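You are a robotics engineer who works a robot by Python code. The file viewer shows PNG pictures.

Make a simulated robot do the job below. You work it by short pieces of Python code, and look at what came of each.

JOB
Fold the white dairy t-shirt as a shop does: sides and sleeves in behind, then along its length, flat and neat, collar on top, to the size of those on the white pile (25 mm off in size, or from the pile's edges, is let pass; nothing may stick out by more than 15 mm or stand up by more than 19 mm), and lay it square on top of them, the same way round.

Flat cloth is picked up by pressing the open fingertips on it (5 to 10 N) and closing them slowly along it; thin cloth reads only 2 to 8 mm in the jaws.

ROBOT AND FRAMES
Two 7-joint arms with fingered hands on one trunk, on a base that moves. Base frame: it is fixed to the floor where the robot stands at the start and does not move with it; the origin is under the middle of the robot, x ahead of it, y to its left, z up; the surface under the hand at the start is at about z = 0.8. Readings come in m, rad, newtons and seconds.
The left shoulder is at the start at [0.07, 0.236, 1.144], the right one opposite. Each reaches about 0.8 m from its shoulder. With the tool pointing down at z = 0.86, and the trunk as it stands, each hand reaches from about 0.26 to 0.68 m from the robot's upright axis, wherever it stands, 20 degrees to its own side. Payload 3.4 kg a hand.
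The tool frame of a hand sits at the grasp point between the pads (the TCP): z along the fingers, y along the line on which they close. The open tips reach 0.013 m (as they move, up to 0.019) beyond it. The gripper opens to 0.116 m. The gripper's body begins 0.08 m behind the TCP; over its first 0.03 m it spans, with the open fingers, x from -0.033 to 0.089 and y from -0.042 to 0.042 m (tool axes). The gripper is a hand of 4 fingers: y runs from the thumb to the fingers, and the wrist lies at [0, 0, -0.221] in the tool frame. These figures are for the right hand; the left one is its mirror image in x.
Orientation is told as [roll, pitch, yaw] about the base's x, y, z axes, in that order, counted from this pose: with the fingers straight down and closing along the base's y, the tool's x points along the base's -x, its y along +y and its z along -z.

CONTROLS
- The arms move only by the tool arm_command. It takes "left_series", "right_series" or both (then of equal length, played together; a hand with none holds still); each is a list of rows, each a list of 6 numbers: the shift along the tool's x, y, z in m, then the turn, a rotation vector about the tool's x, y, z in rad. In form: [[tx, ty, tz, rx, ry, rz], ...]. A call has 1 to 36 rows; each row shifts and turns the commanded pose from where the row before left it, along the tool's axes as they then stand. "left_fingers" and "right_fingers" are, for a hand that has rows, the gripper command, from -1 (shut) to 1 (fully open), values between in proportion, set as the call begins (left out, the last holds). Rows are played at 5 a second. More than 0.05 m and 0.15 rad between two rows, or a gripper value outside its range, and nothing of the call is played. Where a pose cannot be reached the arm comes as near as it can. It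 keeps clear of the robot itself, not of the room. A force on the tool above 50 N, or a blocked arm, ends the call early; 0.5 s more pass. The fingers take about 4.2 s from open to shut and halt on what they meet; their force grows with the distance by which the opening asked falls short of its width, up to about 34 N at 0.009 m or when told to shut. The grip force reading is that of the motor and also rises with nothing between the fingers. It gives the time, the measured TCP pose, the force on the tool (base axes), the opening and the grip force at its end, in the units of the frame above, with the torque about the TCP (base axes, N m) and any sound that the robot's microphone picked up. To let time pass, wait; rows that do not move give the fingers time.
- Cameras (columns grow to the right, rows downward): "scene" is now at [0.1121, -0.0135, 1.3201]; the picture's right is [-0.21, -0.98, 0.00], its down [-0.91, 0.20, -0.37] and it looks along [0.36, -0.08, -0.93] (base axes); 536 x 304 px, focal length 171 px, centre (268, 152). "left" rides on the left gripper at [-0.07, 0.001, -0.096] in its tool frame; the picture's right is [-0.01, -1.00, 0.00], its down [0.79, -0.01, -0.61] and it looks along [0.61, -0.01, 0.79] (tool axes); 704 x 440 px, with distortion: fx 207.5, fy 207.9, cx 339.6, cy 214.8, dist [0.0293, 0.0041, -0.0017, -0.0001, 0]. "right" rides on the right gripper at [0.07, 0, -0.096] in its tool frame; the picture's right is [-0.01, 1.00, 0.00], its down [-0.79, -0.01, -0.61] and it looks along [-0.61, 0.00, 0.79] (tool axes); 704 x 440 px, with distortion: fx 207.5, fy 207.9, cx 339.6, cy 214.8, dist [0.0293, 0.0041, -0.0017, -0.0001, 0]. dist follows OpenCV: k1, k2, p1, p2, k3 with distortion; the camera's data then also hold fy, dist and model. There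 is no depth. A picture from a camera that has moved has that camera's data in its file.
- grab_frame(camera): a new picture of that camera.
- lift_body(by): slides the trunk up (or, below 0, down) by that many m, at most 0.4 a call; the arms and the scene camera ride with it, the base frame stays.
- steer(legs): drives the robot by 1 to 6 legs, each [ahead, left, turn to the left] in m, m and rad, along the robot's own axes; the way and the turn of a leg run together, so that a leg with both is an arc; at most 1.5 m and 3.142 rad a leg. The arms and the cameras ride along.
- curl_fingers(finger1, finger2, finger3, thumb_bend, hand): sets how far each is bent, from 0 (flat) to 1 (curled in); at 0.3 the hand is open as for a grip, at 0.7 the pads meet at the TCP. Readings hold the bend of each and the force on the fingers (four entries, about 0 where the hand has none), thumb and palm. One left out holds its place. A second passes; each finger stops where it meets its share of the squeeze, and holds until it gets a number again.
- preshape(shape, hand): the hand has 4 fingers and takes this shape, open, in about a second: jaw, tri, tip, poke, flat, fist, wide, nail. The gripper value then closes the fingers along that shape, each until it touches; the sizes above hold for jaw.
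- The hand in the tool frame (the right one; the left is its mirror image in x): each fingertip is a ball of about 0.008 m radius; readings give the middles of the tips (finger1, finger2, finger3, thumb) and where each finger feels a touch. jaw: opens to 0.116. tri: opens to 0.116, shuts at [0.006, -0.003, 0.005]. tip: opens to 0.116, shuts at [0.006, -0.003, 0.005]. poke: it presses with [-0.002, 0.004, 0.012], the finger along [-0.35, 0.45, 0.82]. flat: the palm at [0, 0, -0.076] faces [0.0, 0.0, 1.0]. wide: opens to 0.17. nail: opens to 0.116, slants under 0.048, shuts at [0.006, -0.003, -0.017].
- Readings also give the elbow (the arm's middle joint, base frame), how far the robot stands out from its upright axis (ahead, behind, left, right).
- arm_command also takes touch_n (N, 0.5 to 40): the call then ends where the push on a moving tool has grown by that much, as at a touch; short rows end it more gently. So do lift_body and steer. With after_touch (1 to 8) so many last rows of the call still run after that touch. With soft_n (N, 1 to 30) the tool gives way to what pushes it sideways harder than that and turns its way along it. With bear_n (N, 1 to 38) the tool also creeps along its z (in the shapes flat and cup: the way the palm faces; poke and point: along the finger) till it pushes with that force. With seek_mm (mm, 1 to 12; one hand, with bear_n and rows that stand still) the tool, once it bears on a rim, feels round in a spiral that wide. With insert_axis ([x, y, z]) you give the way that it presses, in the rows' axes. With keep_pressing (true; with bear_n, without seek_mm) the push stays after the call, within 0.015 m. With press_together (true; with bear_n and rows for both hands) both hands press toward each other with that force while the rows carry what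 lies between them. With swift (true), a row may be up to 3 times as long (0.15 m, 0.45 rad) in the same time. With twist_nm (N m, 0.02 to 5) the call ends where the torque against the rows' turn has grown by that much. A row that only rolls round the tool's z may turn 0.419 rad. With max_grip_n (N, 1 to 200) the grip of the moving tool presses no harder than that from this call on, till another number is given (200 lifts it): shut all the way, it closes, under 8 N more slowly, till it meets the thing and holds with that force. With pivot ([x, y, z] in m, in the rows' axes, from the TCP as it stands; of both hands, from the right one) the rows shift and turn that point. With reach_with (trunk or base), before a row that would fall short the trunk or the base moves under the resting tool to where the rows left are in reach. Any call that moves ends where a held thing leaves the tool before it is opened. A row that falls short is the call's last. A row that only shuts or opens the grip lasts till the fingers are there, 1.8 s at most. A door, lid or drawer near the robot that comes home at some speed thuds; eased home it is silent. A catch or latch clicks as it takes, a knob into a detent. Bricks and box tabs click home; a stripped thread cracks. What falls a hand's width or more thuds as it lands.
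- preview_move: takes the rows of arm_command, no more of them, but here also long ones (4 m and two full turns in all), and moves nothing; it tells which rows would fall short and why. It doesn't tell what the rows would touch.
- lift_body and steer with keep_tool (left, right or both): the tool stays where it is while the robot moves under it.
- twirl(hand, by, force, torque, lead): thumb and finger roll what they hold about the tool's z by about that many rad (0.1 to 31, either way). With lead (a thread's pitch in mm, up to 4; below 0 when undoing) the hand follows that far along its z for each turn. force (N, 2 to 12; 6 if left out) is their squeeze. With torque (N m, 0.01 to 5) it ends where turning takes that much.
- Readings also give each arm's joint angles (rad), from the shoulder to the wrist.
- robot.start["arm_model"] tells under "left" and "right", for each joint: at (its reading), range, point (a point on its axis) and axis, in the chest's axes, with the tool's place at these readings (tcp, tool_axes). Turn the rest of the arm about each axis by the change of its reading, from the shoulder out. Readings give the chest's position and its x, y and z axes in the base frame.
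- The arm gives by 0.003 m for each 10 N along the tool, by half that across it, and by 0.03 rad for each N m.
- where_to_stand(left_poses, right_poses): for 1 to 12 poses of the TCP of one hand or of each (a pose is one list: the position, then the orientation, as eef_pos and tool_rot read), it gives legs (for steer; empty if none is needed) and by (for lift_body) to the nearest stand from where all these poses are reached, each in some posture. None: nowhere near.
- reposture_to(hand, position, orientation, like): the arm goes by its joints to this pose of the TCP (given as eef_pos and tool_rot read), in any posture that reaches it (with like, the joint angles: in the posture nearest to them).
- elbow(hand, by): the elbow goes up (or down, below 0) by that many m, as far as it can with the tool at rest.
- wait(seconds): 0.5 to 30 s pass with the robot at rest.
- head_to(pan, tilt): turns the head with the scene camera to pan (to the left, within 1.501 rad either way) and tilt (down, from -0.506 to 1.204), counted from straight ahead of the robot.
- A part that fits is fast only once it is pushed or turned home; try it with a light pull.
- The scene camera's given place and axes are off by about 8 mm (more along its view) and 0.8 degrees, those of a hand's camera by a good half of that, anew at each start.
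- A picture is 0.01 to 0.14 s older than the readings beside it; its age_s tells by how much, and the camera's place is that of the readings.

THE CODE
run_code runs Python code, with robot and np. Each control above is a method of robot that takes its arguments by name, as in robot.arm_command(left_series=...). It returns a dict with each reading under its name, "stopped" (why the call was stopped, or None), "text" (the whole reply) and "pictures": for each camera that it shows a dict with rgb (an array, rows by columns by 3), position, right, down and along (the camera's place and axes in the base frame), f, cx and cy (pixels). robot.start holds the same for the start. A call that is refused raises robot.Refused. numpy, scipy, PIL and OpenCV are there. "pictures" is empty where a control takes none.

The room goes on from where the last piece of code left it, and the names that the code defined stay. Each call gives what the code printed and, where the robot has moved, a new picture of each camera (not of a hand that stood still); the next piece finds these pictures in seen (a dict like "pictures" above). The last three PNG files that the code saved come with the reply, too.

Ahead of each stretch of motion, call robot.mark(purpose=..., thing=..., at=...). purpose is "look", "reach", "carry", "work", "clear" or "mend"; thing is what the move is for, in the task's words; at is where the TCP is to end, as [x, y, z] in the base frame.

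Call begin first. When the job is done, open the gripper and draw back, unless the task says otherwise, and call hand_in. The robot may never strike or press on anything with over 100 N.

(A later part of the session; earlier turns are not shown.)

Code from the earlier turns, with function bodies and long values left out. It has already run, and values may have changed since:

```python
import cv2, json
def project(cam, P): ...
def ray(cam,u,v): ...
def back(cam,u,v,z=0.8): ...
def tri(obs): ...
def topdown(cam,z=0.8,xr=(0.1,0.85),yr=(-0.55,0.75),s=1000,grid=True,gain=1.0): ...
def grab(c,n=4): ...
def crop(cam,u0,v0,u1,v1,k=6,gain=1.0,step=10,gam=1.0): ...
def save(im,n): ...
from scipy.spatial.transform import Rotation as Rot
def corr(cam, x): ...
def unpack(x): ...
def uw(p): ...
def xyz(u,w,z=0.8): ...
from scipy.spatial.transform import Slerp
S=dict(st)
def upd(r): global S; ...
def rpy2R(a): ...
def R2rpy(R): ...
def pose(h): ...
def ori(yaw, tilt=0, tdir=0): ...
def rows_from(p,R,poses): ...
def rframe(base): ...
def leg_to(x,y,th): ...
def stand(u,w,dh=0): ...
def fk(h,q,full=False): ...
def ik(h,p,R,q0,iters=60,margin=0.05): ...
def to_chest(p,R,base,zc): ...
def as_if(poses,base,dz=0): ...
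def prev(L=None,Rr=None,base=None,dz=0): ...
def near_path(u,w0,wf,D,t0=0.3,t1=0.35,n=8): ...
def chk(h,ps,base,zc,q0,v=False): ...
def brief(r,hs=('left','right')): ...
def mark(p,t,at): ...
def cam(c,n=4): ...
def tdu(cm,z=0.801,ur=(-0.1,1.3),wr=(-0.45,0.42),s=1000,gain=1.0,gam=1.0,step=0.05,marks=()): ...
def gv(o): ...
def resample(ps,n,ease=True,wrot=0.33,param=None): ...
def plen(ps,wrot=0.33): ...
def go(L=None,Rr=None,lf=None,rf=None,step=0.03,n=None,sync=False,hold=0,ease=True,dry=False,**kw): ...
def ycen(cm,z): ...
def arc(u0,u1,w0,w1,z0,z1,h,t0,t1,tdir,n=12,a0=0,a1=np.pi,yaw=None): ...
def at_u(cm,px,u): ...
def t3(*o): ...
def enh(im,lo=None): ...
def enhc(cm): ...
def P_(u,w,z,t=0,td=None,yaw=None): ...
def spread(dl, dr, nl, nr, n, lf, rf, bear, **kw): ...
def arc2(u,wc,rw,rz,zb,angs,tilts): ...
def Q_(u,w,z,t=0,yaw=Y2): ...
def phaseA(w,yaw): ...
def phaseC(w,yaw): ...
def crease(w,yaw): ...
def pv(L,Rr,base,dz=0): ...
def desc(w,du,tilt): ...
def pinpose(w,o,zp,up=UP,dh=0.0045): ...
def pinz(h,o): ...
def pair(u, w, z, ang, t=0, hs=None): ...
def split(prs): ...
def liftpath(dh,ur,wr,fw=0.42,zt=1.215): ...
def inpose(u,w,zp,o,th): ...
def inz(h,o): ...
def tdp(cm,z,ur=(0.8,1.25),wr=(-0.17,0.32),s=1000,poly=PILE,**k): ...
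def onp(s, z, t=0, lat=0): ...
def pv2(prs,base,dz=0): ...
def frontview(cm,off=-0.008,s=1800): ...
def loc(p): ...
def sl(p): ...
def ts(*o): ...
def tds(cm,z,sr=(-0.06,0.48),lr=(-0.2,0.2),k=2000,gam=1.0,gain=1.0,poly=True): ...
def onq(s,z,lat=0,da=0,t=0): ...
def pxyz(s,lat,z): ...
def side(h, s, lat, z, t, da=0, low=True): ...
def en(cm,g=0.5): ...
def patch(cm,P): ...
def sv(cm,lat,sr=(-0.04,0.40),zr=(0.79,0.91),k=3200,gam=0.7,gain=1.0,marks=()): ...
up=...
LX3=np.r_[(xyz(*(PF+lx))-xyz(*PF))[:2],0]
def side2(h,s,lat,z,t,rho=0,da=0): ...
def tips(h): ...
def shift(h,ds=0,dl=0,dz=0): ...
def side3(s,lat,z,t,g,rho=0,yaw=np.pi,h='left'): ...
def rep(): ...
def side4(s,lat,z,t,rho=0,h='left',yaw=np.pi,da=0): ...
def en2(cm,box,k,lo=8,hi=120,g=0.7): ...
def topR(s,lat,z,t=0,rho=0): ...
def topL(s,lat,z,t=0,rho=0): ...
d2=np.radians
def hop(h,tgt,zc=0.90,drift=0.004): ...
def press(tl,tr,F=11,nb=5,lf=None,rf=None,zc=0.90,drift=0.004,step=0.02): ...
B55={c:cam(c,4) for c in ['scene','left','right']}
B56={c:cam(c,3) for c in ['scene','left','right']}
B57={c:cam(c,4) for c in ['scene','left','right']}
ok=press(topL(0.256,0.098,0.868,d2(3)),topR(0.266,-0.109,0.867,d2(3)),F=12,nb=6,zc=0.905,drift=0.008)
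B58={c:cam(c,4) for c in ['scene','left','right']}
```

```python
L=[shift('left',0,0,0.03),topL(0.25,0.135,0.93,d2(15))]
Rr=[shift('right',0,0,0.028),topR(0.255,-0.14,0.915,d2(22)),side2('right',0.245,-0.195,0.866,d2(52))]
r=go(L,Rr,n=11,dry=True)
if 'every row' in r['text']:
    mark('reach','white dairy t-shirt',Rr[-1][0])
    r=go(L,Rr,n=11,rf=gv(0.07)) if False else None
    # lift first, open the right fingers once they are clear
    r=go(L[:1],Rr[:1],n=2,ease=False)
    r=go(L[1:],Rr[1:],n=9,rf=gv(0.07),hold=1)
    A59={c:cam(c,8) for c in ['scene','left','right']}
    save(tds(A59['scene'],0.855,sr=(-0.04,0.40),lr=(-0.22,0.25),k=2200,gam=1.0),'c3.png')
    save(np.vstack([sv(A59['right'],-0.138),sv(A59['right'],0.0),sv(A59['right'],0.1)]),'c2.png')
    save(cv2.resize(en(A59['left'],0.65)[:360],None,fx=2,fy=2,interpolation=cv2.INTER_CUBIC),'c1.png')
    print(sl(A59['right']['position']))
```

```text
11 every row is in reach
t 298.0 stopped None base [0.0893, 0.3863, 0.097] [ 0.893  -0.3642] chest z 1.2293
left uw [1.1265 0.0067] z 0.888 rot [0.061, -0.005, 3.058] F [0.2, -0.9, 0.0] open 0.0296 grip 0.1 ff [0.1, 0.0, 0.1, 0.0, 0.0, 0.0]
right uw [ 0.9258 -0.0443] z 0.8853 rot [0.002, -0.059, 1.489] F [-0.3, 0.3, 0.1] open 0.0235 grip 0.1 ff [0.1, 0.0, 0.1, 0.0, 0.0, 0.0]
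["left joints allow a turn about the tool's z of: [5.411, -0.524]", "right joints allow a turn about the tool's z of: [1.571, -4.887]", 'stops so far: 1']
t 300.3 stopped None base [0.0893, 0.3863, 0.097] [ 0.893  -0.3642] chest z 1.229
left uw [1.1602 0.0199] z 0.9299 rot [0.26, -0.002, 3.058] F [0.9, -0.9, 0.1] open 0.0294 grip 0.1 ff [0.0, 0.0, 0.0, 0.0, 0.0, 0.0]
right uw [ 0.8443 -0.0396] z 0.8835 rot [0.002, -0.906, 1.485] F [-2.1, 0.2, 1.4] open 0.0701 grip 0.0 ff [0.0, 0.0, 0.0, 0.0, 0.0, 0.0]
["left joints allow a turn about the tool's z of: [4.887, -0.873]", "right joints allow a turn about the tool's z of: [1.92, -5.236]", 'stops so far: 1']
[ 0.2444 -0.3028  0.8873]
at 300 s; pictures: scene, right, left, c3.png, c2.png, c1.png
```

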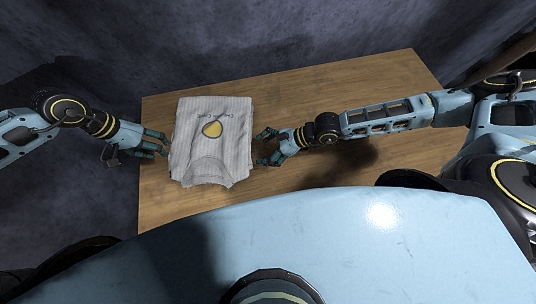

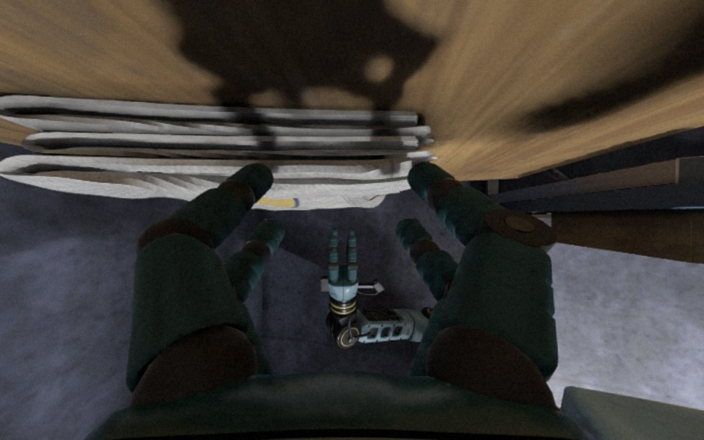

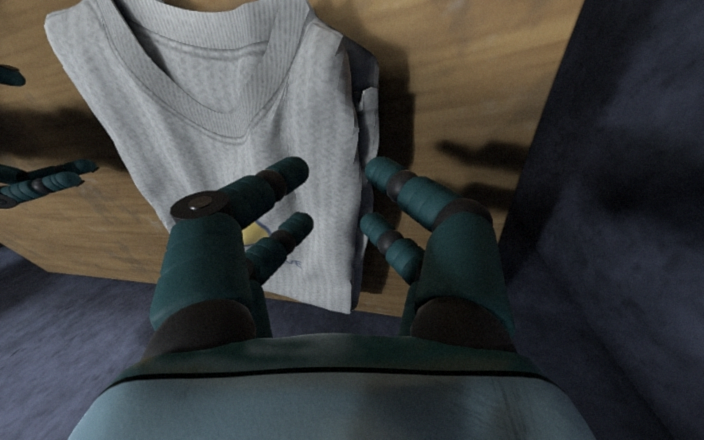

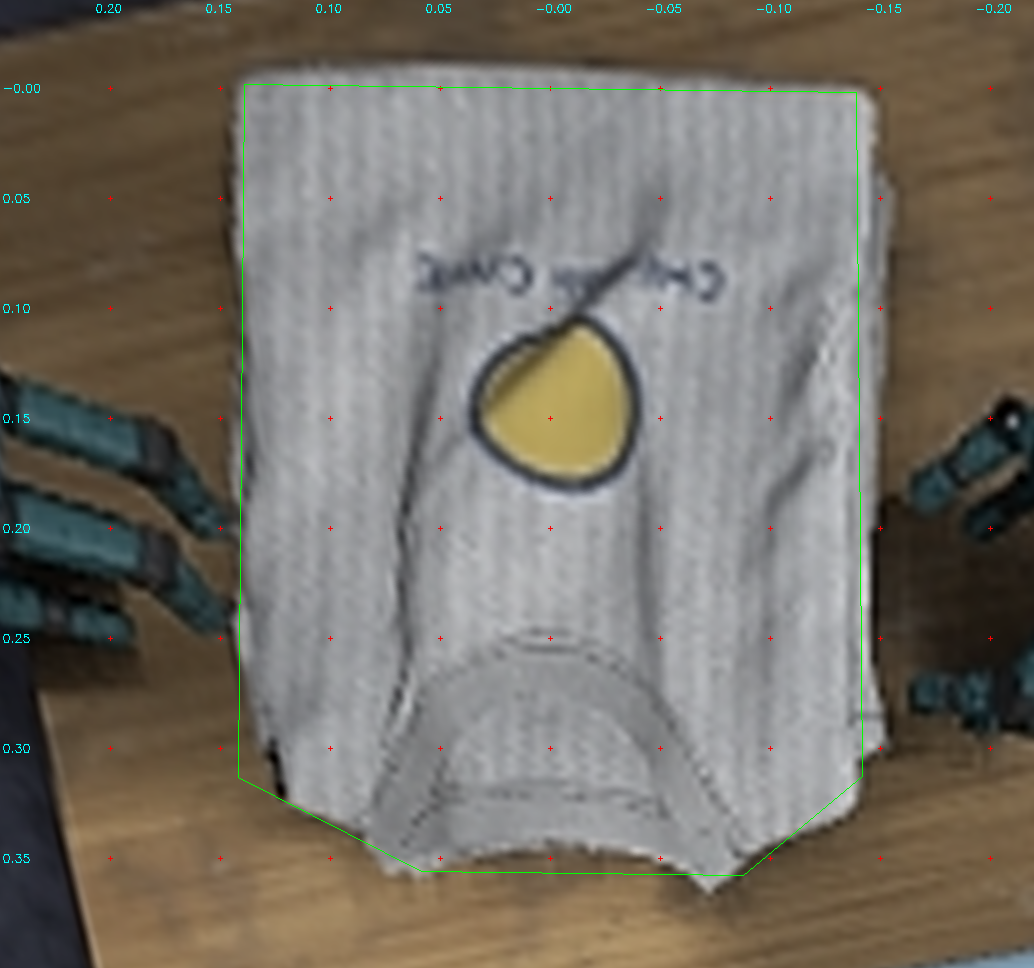

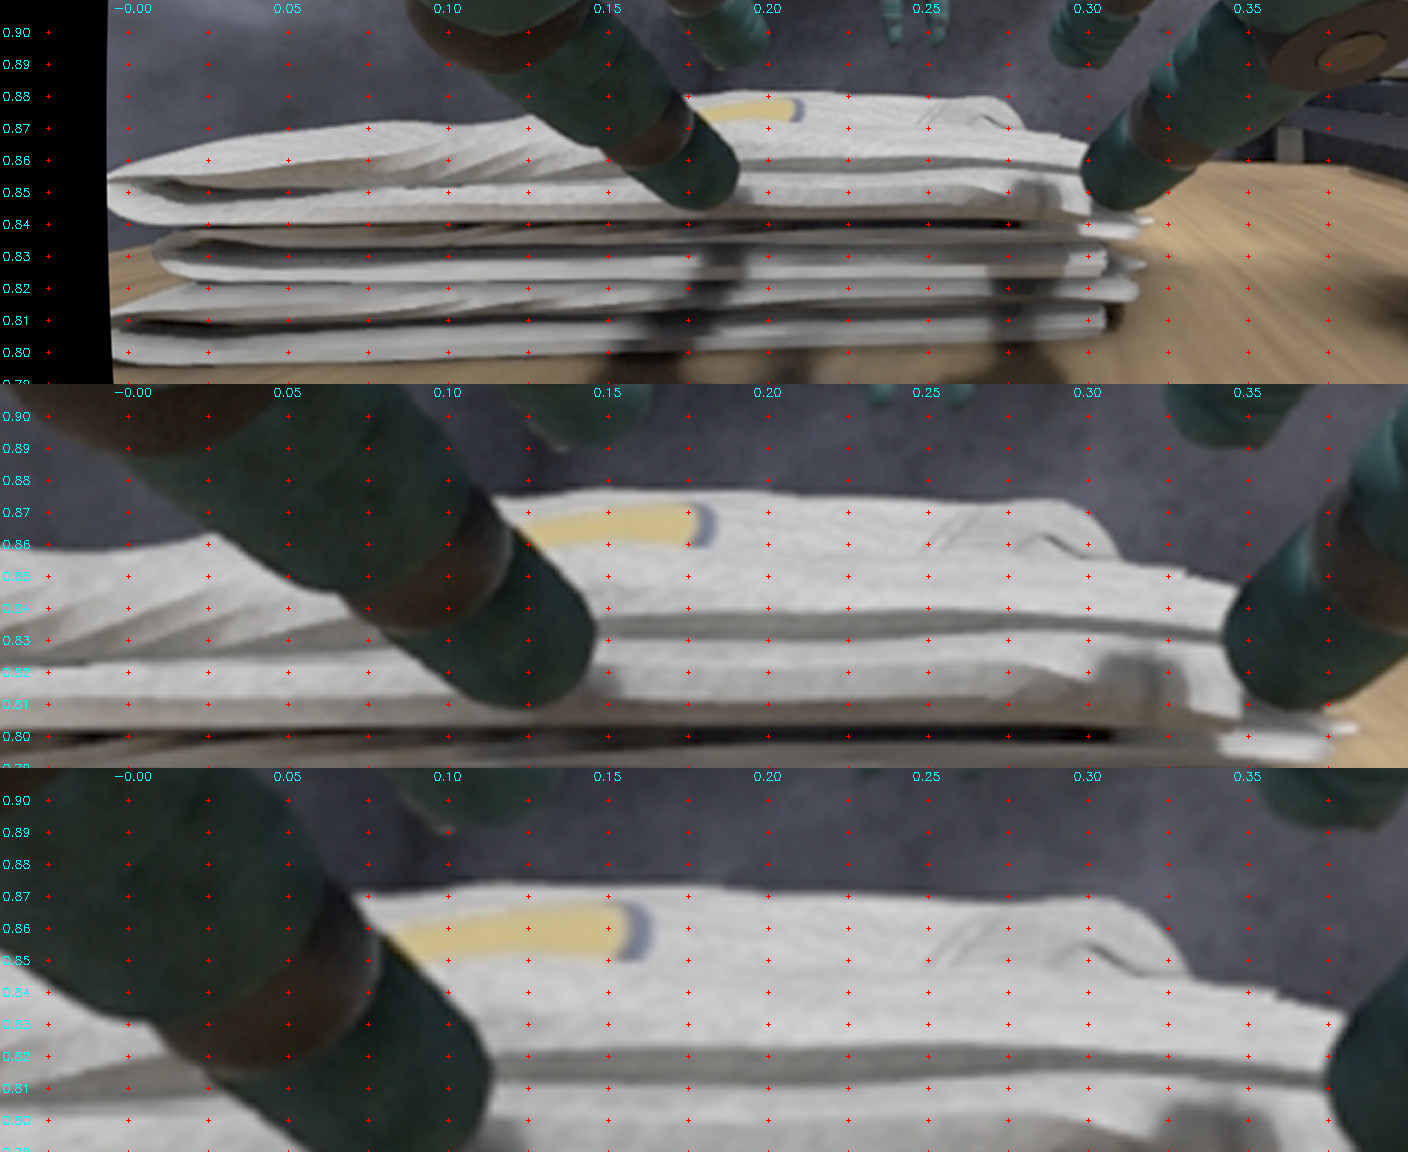

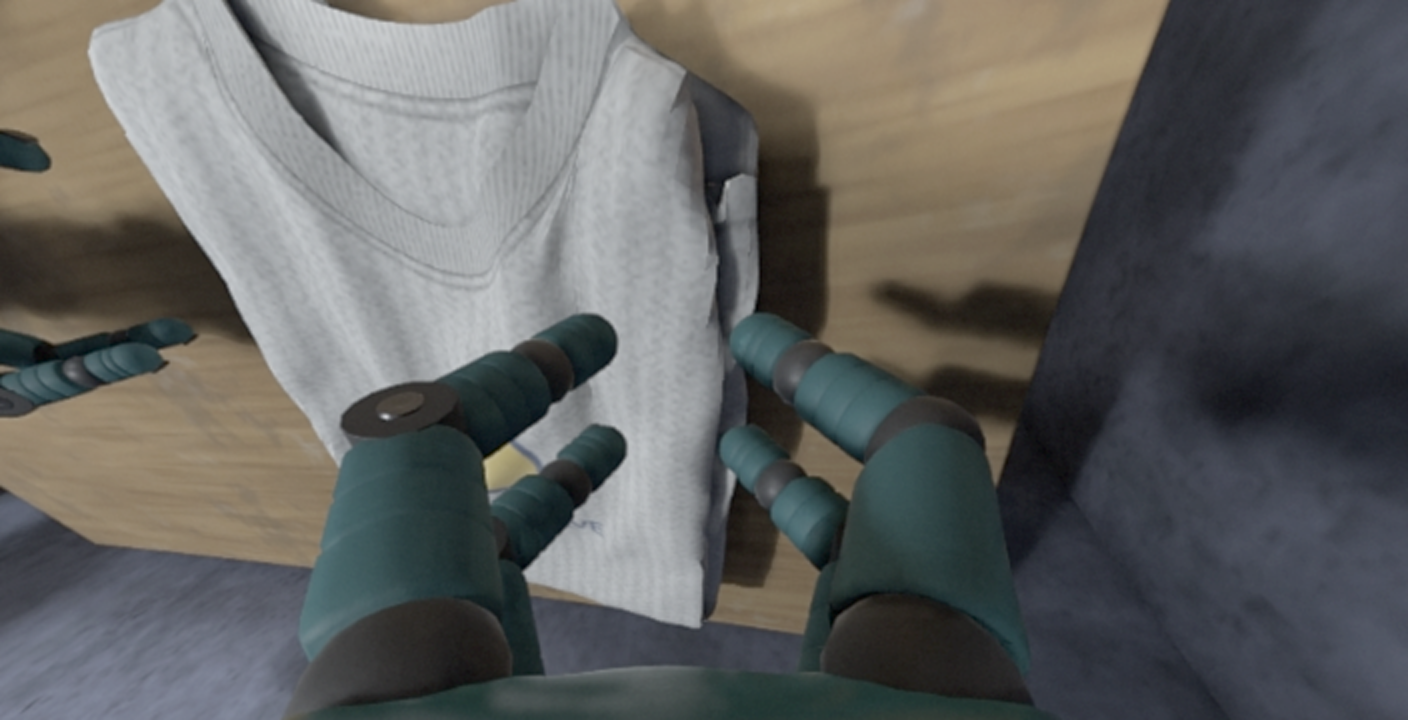

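```python
L=[topL(0.215,0.075,0.925,d2(5)),topL(0.19,0.036,0.905,0)]
r=go(L,None,n=6,dry=True)
if 'every row' in r['text']:
    mark('work','white dairy t-shirt',topL(0.19,0.036,0.866)[0])
    r=go(L,None,n=6,lf=gv(0.014))
    B60={c:cam(c,6) for c in ['left']}
    r=go([topL(0.19,0.036,0.872,0)],None,n=4)
    r=robot.arm_command(left_series=[[0.]*6]*6,bear_n=13); brief(r,['left']); print(tips('left'))
    B61={c:cam(c,5) for c in ['scene','left','right']}
    save(tds(B61['scene'],0.855,sr=(-0.04,0.40),lr=(-0.22,0.25),k=2200,gam=1.0),'c3.png')
    save(np.vstack([sv(A59['right'],0.03),sv(B61['right'],0.03)]),'c2.png')
    save(np.vstack([en(B60['left'],0.65)[:340],en(B61['left'],0.65)[:340]]),'c1.png')
```

```text
6 every row is in reach
t 302.0 stopped None base [0.0893, 0.3863, 0.097] [ 0.893  -0.3642] chest z 1.2294
left uw [1.0526 0.0596] z 0.9052 rot [-0.007, 0.004, 3.063] F [-0.1, -0.3, 0.7] open 0.0137 grip 0.1 ff [0.0, 0.0, 0.0, 0.1, 0.1, 0.0]
["left joints allow a turn about the tool's z of: [5.411, -0.524]", 'stops so far: 1']
t 303.3 stopped None base [0.0893, 0.3863, 0.097] [ 0.893  -0.3642] chest z 1.2294
left uw [1.0526 0.0591] z 0.8722 rot [0.002, 0.004, 3.063] F [0.3, -0.8, 1.5] open 0.0137 grip 0.0 ff [0.0, 0.0, 0.0, 0.0, 0.0, 0.1]
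["left joints allow a turn about the tool's z of: [5.411, -0.524]", 'stops so far: 1']
t 305.0 stopped None base [0.0893, 0.3863, 0.097] [ 0.893  -0.3642] chest z 1.2295
left uw [1.052  0.0592] z 0.8614 rot [0.005, 0.005, 3.063] F [1.1, -0.5, 8.8] open 0.0141 grip 0.0 ff [0.0, 0.0, 0.0, 0.0, 0.1, 0.0]
[[0.2084 0.0214 0.8574]
 [0.1712 0.0218 0.8579]
 [0.1711 0.0499 0.8561]
 [0.209  0.0505 0.8561]]
at 305 s; pictures: scene, left, c3.png, c2.png, c1.png
```

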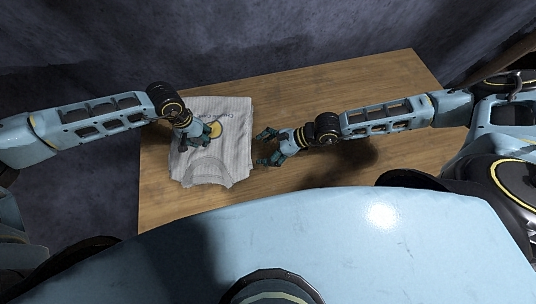

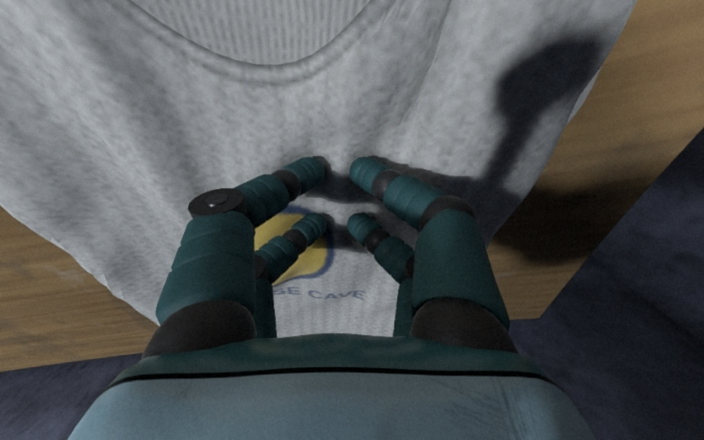

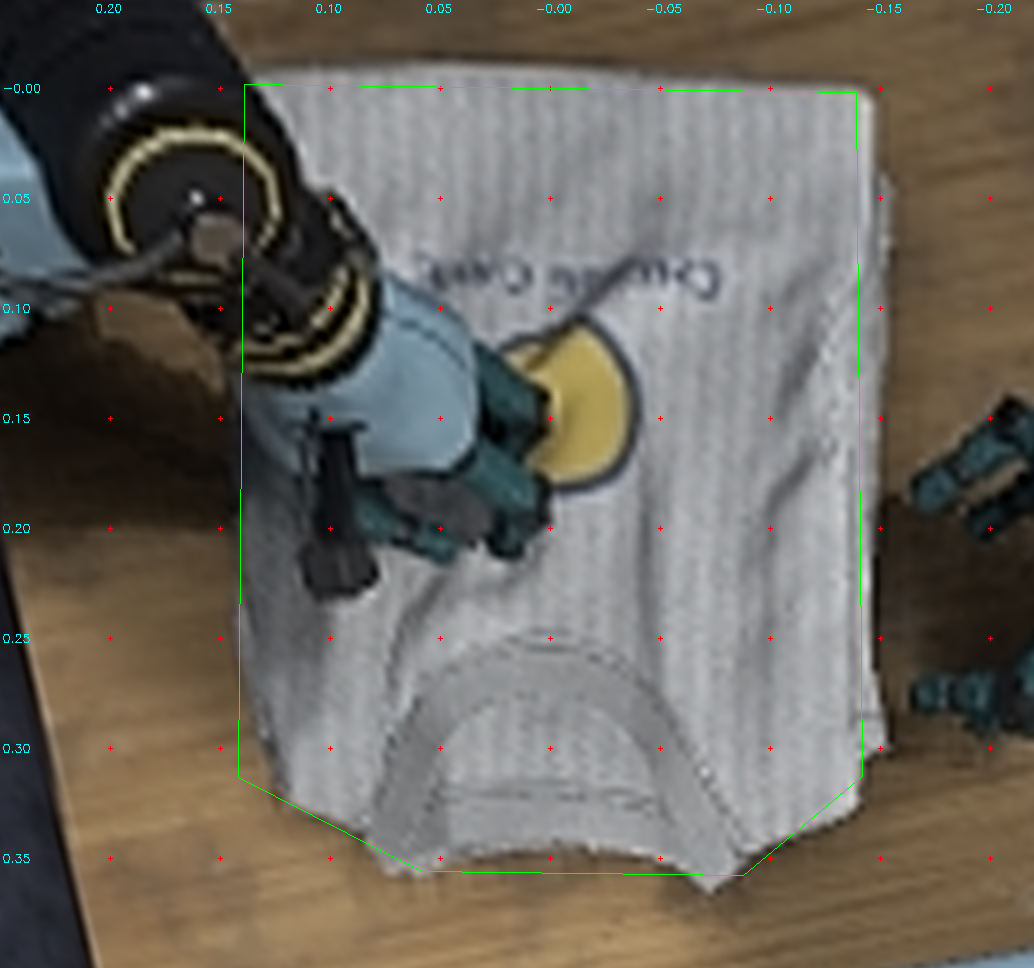

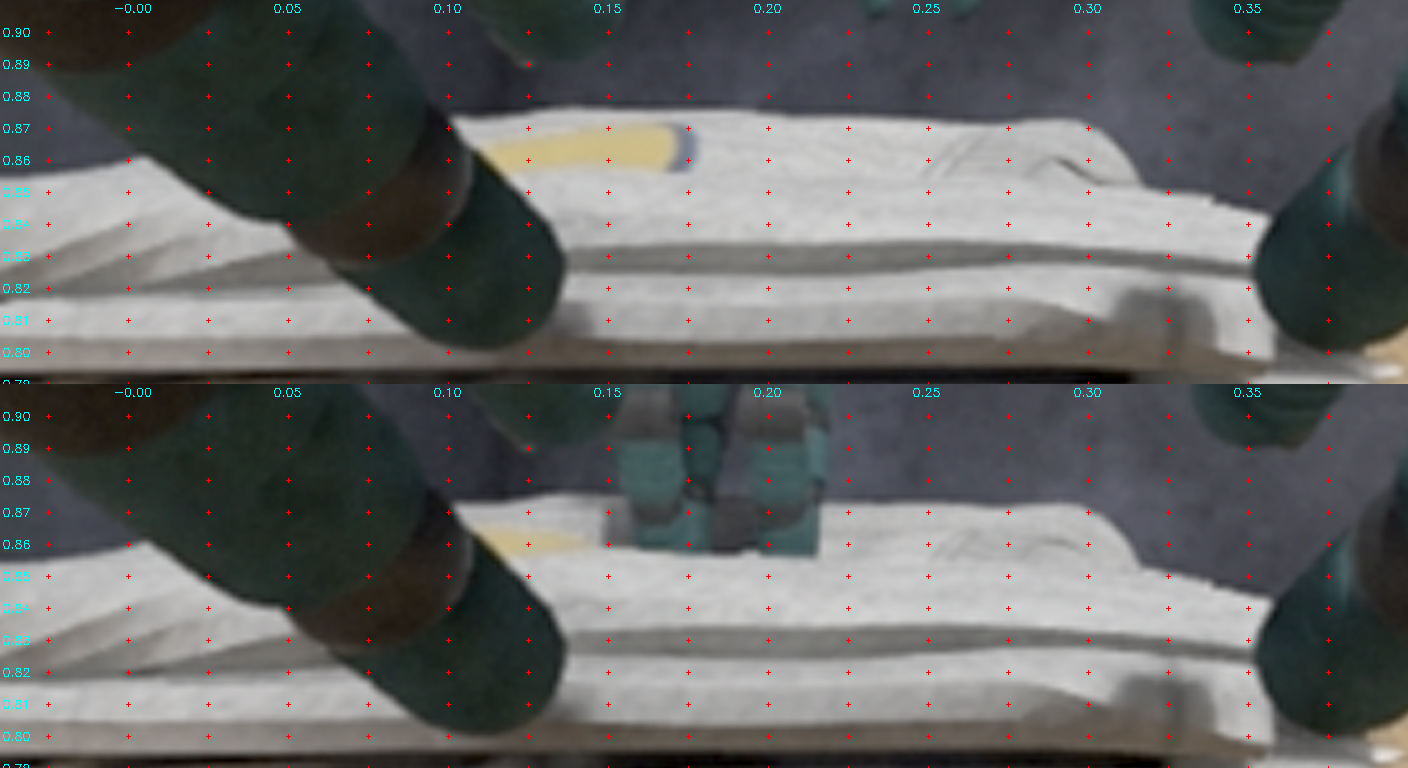

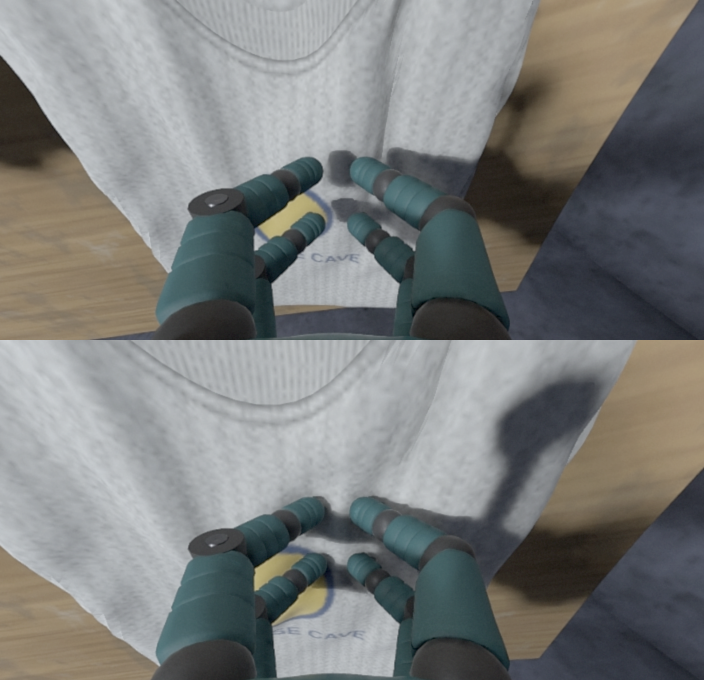

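```python
ok=press(topL(0.268,0.044,0.869,0),None,F=13,nb=6,zc=0.90,drift=0)
B62={c:cam(c,4) for c in ['scene','left','right']}
if ok: ok=press(topL(0.115,0.012,0.869,0),None,F=13,nb=6,zc=0.90,drift=0)
B63={c:cam(c,4) for c in ['scene','left','right']}
save(tds(B63['scene'],0.855,sr=(-0.04,0.40),lr=(-0.22,0.25),k=2200,gam=1.0),'c3.png')
save(np.vstack([sv(A59['right'],0.03),sv(B62['right'],0.03),sv(B63['right'],0.03)]),'c2.png')
save(np.vstack([en(B62['left'],0.65)[:340],en(B63['left'],0.65)[:340]]),'c1.png')
```

```text
t 309.0 None [('left', [0.2684, 0.0444, 0.8573], [-0.7, 0.2, 10.1], 0.0147)]
t 314.3 None [('left', [0.1151, 0.0117, 0.8583], [-0.7, -0.9, 12.1], 0.0153)]
at 314 s; pictures: scene, left, c3.png, c2.png, c1.png
```

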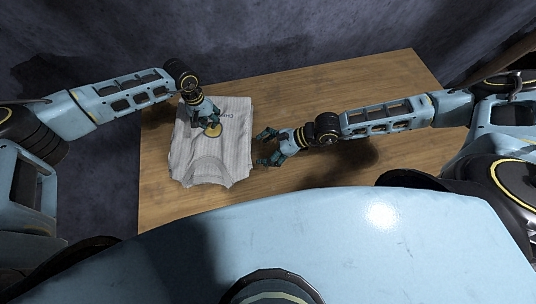

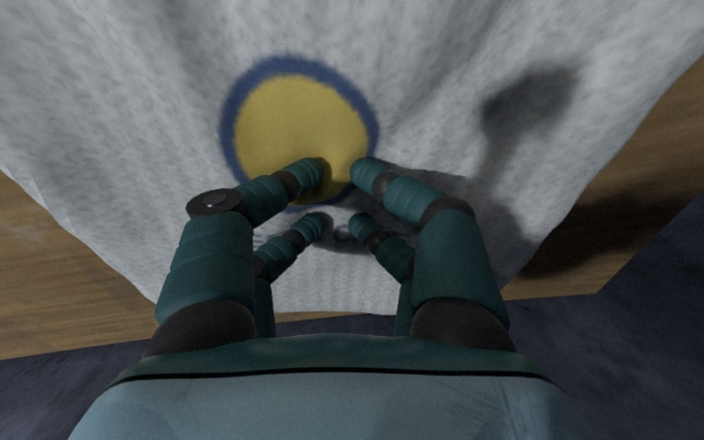

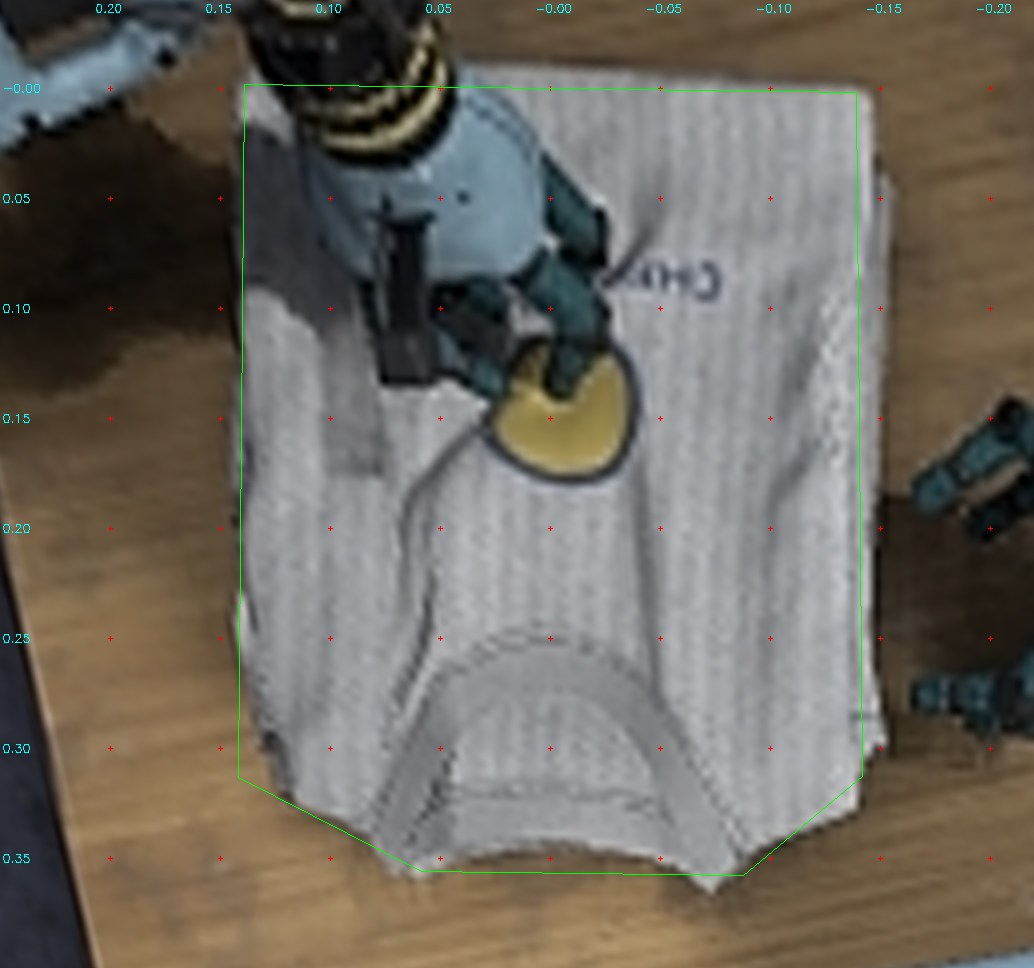

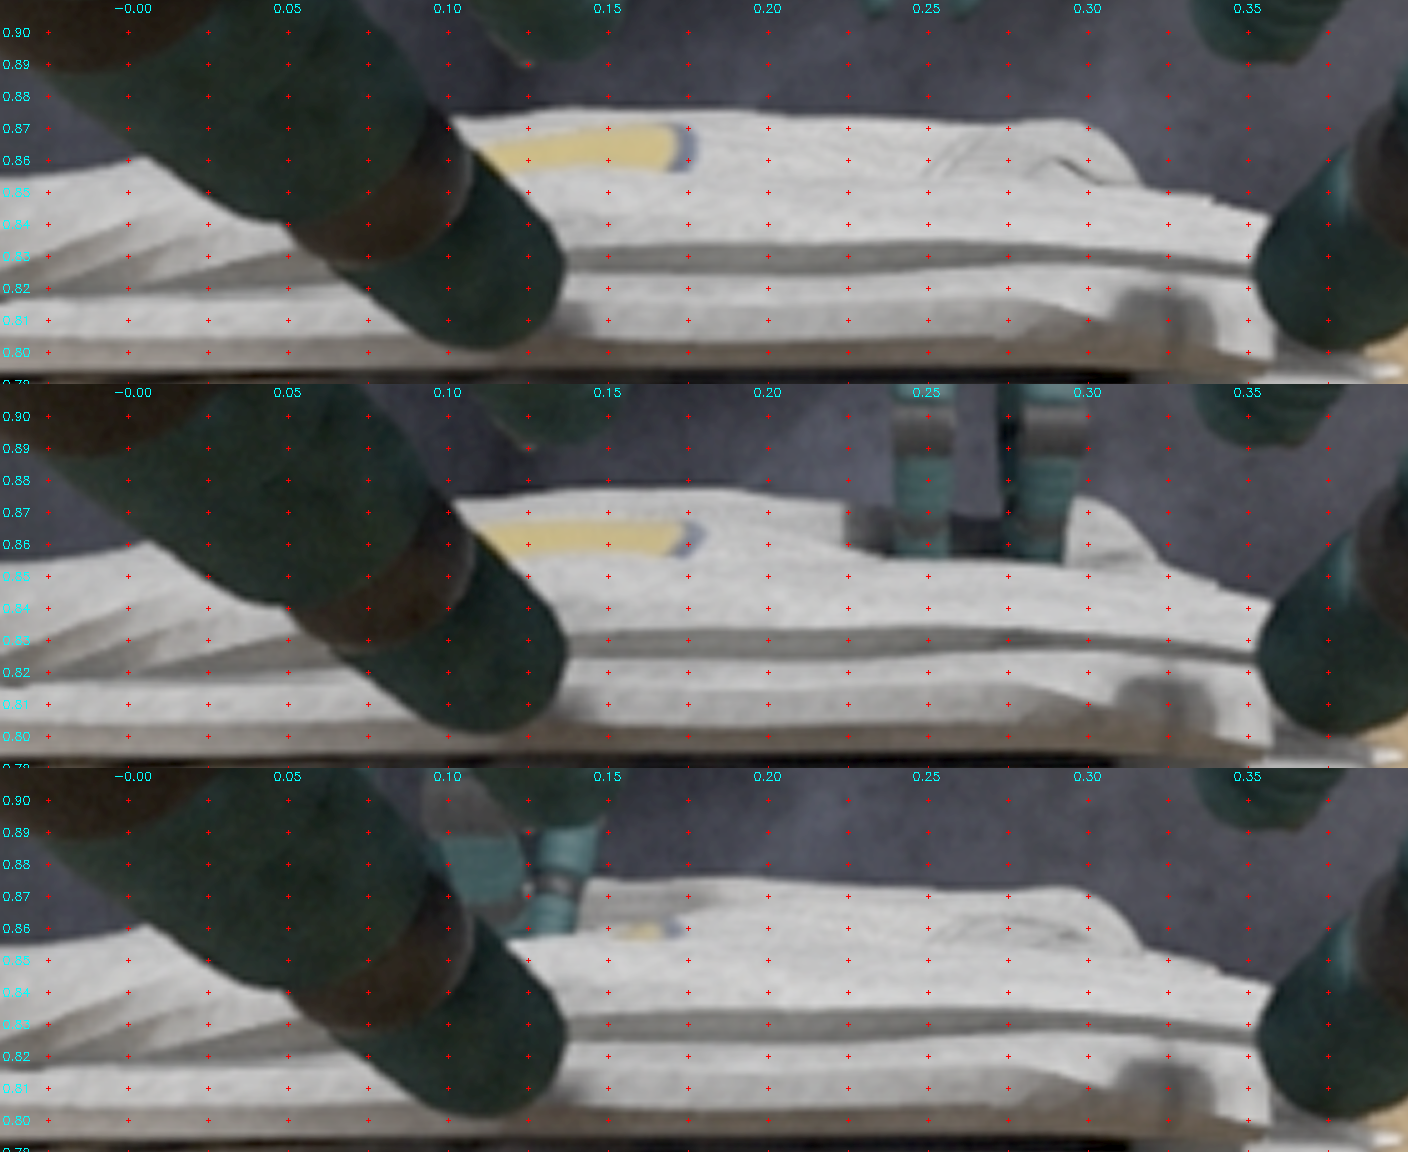

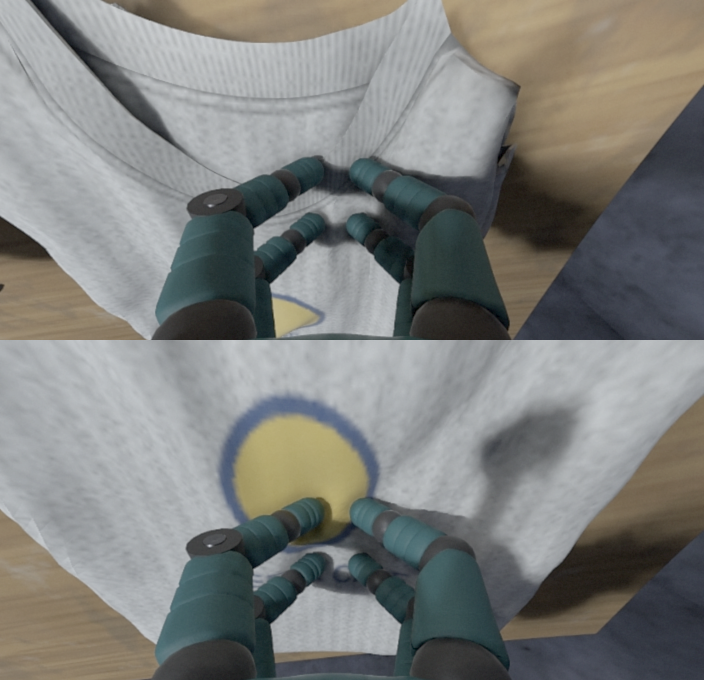

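```python
def press2(s,lat,dl,F=13,nb=6,ztop=0.888,zend=0.866,lf=None):
    # left hand: come down with a sideways drift dl while the tips sink through the loose cloth
    p,R=pose('left'); q0=topL(s,lat-dl,ztop); q1=topL(s,lat,zend)
    a=p.copy(); a[2]=0.888; m=(p+q0[0])/2; m[2]=0.903; b=q0[0].copy(); b[2]=ztop+0.008
    path=[(a,R),(m,q0[1]),(b,q0[1]),q0,q1]
    n=max(8,int(np.ceil(plen([(p,R)]+path)/0.016)))
    rows=rows_from(p,R,resample([(p,R)]+path,n,False))
    t=robot.preview_move(left_series=rows)['text']
    if 'every row' not in t: print(t); return False
    mark('work','white dairy t-shirt',q1[0])
    kw={} if lf is None else {'left_fingers':lf}
    r=robot.arm_command(left_series=rows,**kw); upd(r)
    if r['stopped']: print(r['stopped']); return False
    r=robot.arm_command(left_series=[[0.]*6]*nb,bear_n=F); upd(r)
    print('t',r['t'],r['stopped'],list(map(float,sl(pose('left')[0]))),S['left_wrist_force'],S['left_opening'])
    return r['stopped'] is None
ok=press2(0.135,0.100,0.006)
B64={c:cam(c,4) for c in ['scene','left','right']}
if ok: ok=press2(0.212,0.100,0.008)
B65={c:cam(c,4) for c in ['scene','left','right']}
if ok: ok=press2(0.286,0.100,0.009)
B66={c:cam(c,4) for c in ['scene','left','right']}
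save(tds(B66['scene'],0.855,sr=(-0.04,0.40),lr=(-0.22,0.25),k=2200,gam=1.0),'c3.png')
save(np.vstack([sv(B[ 'right'],0.09,sr=(0,0.42),zr=(0.83,0.9)) for B in (B63,B64,B65,B66)]),'c2.png')
save(np.vstack([en(B['left'],0.65)[:300] for B in (B64,B65,B66)]),'c1.png')
print(uw(S['left_elbow']))
```

```text
t 318.8 None [0.1352, 0.1004, 0.8608] [-0.9, -2.7, 12.4] 0.0151
t 323.6 None [0.2124, 0.1002, 0.8605] [-1.0, -3.0, 12.5] 0.0147
t 328.1 None [0.2862, 0.1007, 0.8597] [-1.1, -2.0, 12.5] 0.0141
[ 1.3769 -0.1787]
at 329 s; pictures: scene, left, c3.png, c2.png, c1.png
```

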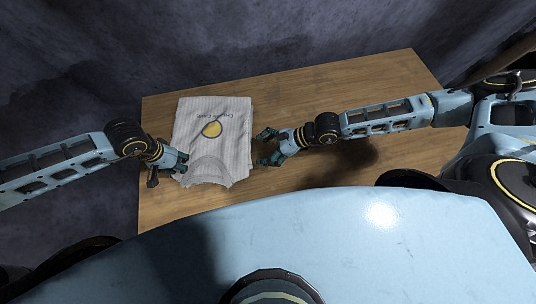

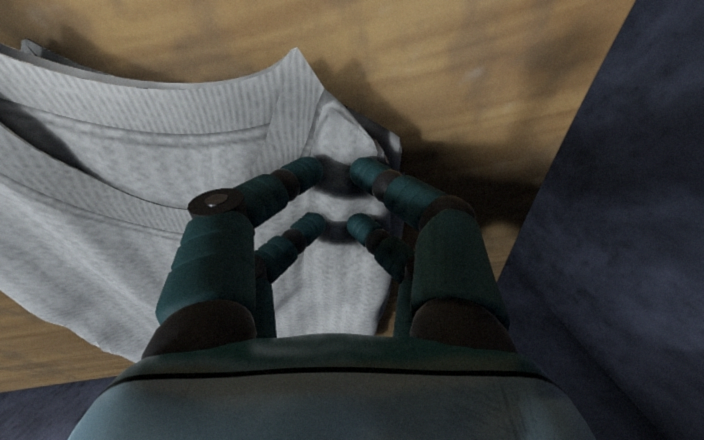

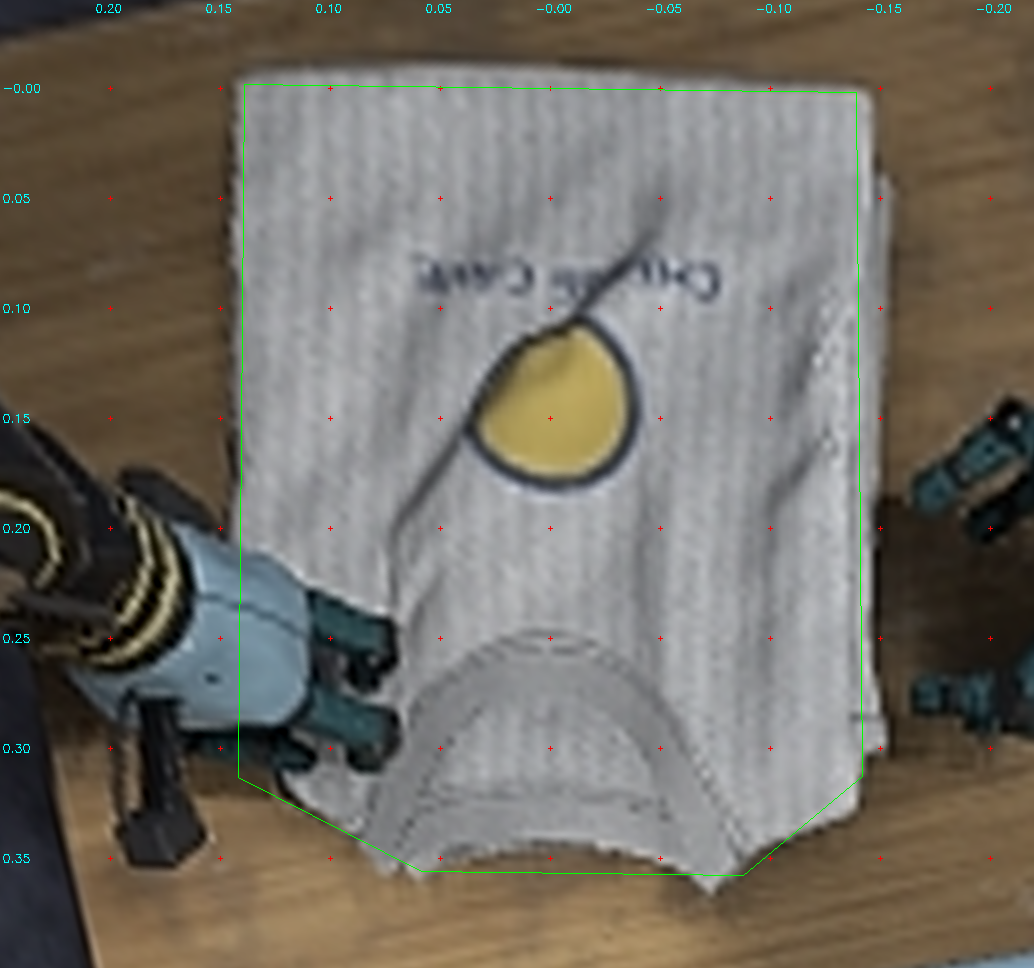

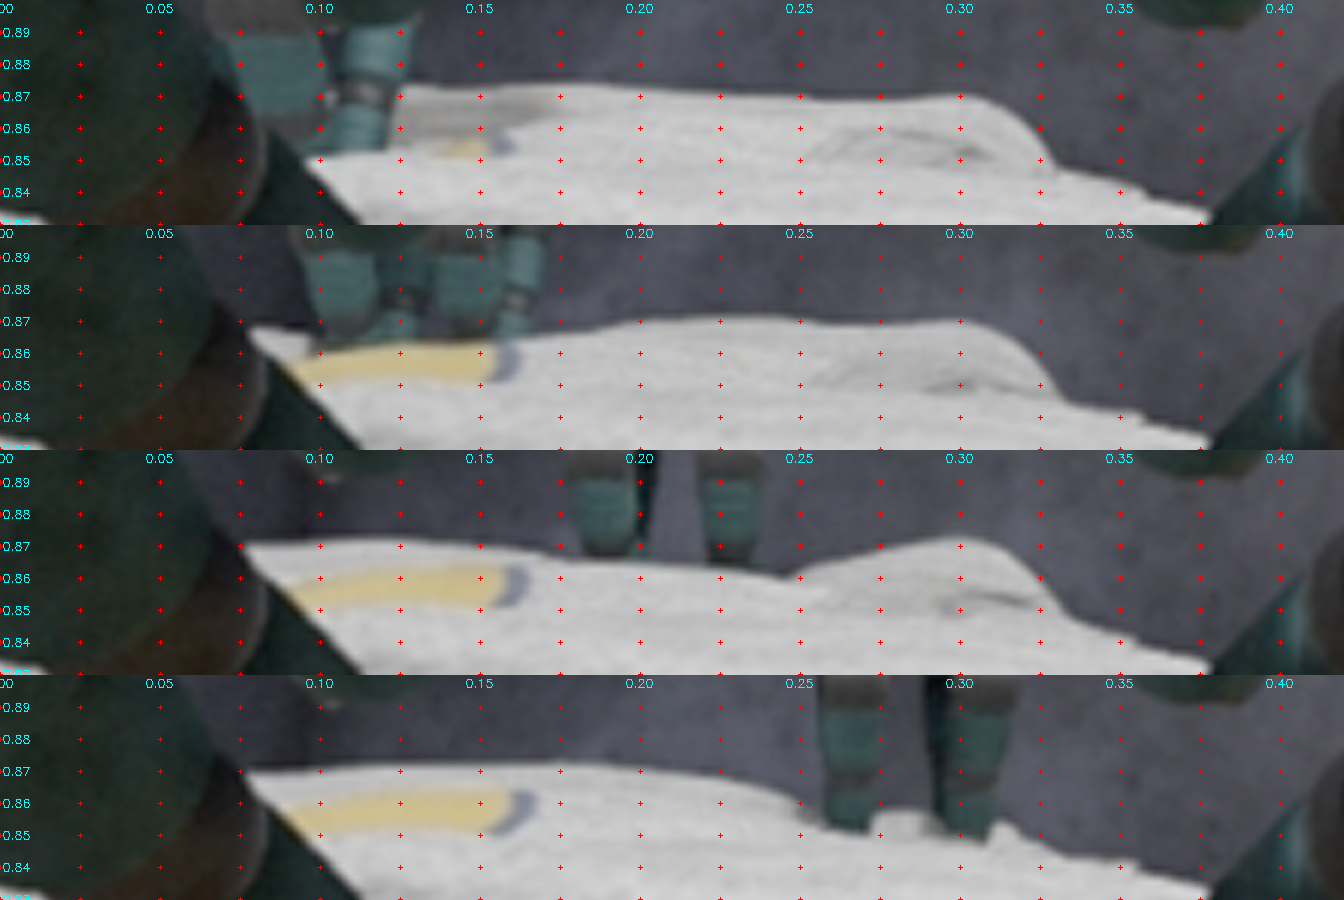

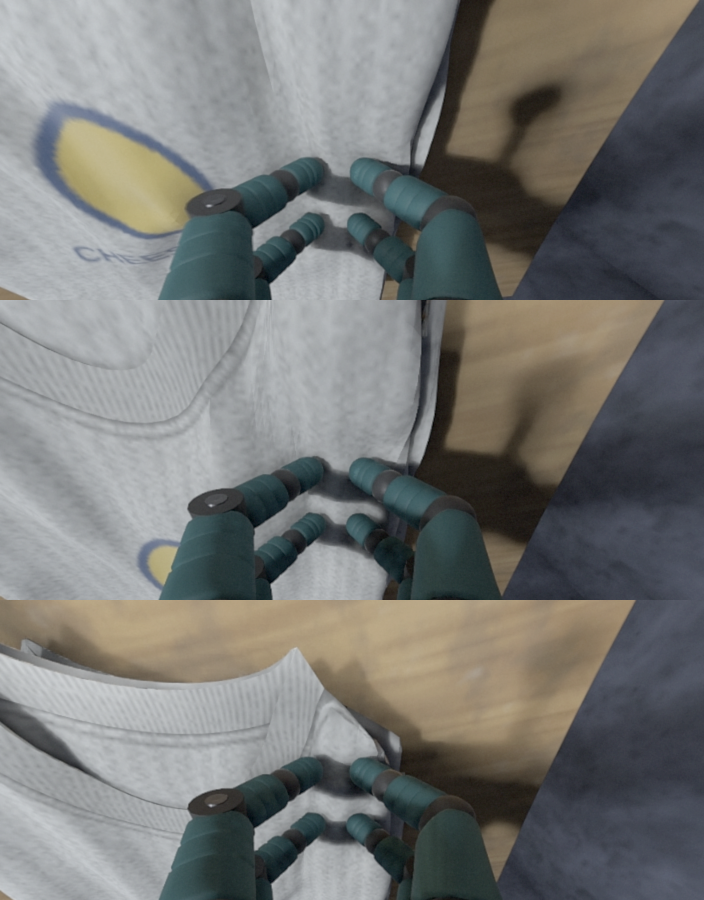

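```python
L=[shift('left',0,0,0.028),side4(0.275,0.14,0.905,d2(25),0,yaw=np.pi*0.85),side2('left',0.225,0.20,0.866,d2(52))]
r=go(L,None,step=0.025,dry=True)
if 'every row' in r['text']:
    mark('look','white dairy t-shirt',L[-1][0])
    r=go(L[:1],None,n=2,ease=False)
    r=go(L[1:],None,step=0.025,lf=gv(0.11),hold=1)
    print(uw(S['left_elbow']))
    A67={c:cam(c,10) for c in ['scene','left','right']}
    save(tds(A67['scene'],0.858,sr=(-0.04,0.40),lr=(-0.22,0.25),k=2200,gam=1.0),'c3.png')
    save(np.vstack([sv(A67['left'],0.135,gam=0.5),sv(A67['left'],0.09,gam=0.5),sv(A67['right'],0.09)]),'c2.png')
    save(up(A67['left'],0.5,box=(180,90,680,250),k=2.8),'c1.png')
    print(sl(A67['left']['position']))
```

```text
26 every row is in reach
t 332.7 stopped None base [0.0893, 0.3863, 0.097] [ 0.893  -0.3642] chest z 1.2291
left uw [ 1.1361 -0.0215] z 0.8839 rot [0.002, -0.003, 3.061] F [0.0, -0.8, 0.0] open 0.0139 grip 0.1 ff [0.0, 0.0, 0.0, 0.1, 0.0, 0.0]
["left joints allow a turn about the tool's z of: [5.411, -0.524]", 'stops so far: 1']
t 338.2 stopped None base [0.0893, 0.3863, 0.097] [ 0.893  -0.3642] chest z 1.2282
left uw [1.2121 0.0569] z 0.8839 rot [-0.002, 0.909, 1.489] F [2.3, 0.7, -0.3] open 0.1094 grip 0.1 ff [0.0, 0.1, 0.0, 0.0, 0.1, 0.0]
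["left joints allow a turn about the tool's z of: [2.618, -3.665]", 'stops so far: 1']
[ 1.3724 -0.1752]
[0.224  0.3091 0.8883]
at 338 s; pictures: scene, left, c3.png, c2.png, c1.png
```

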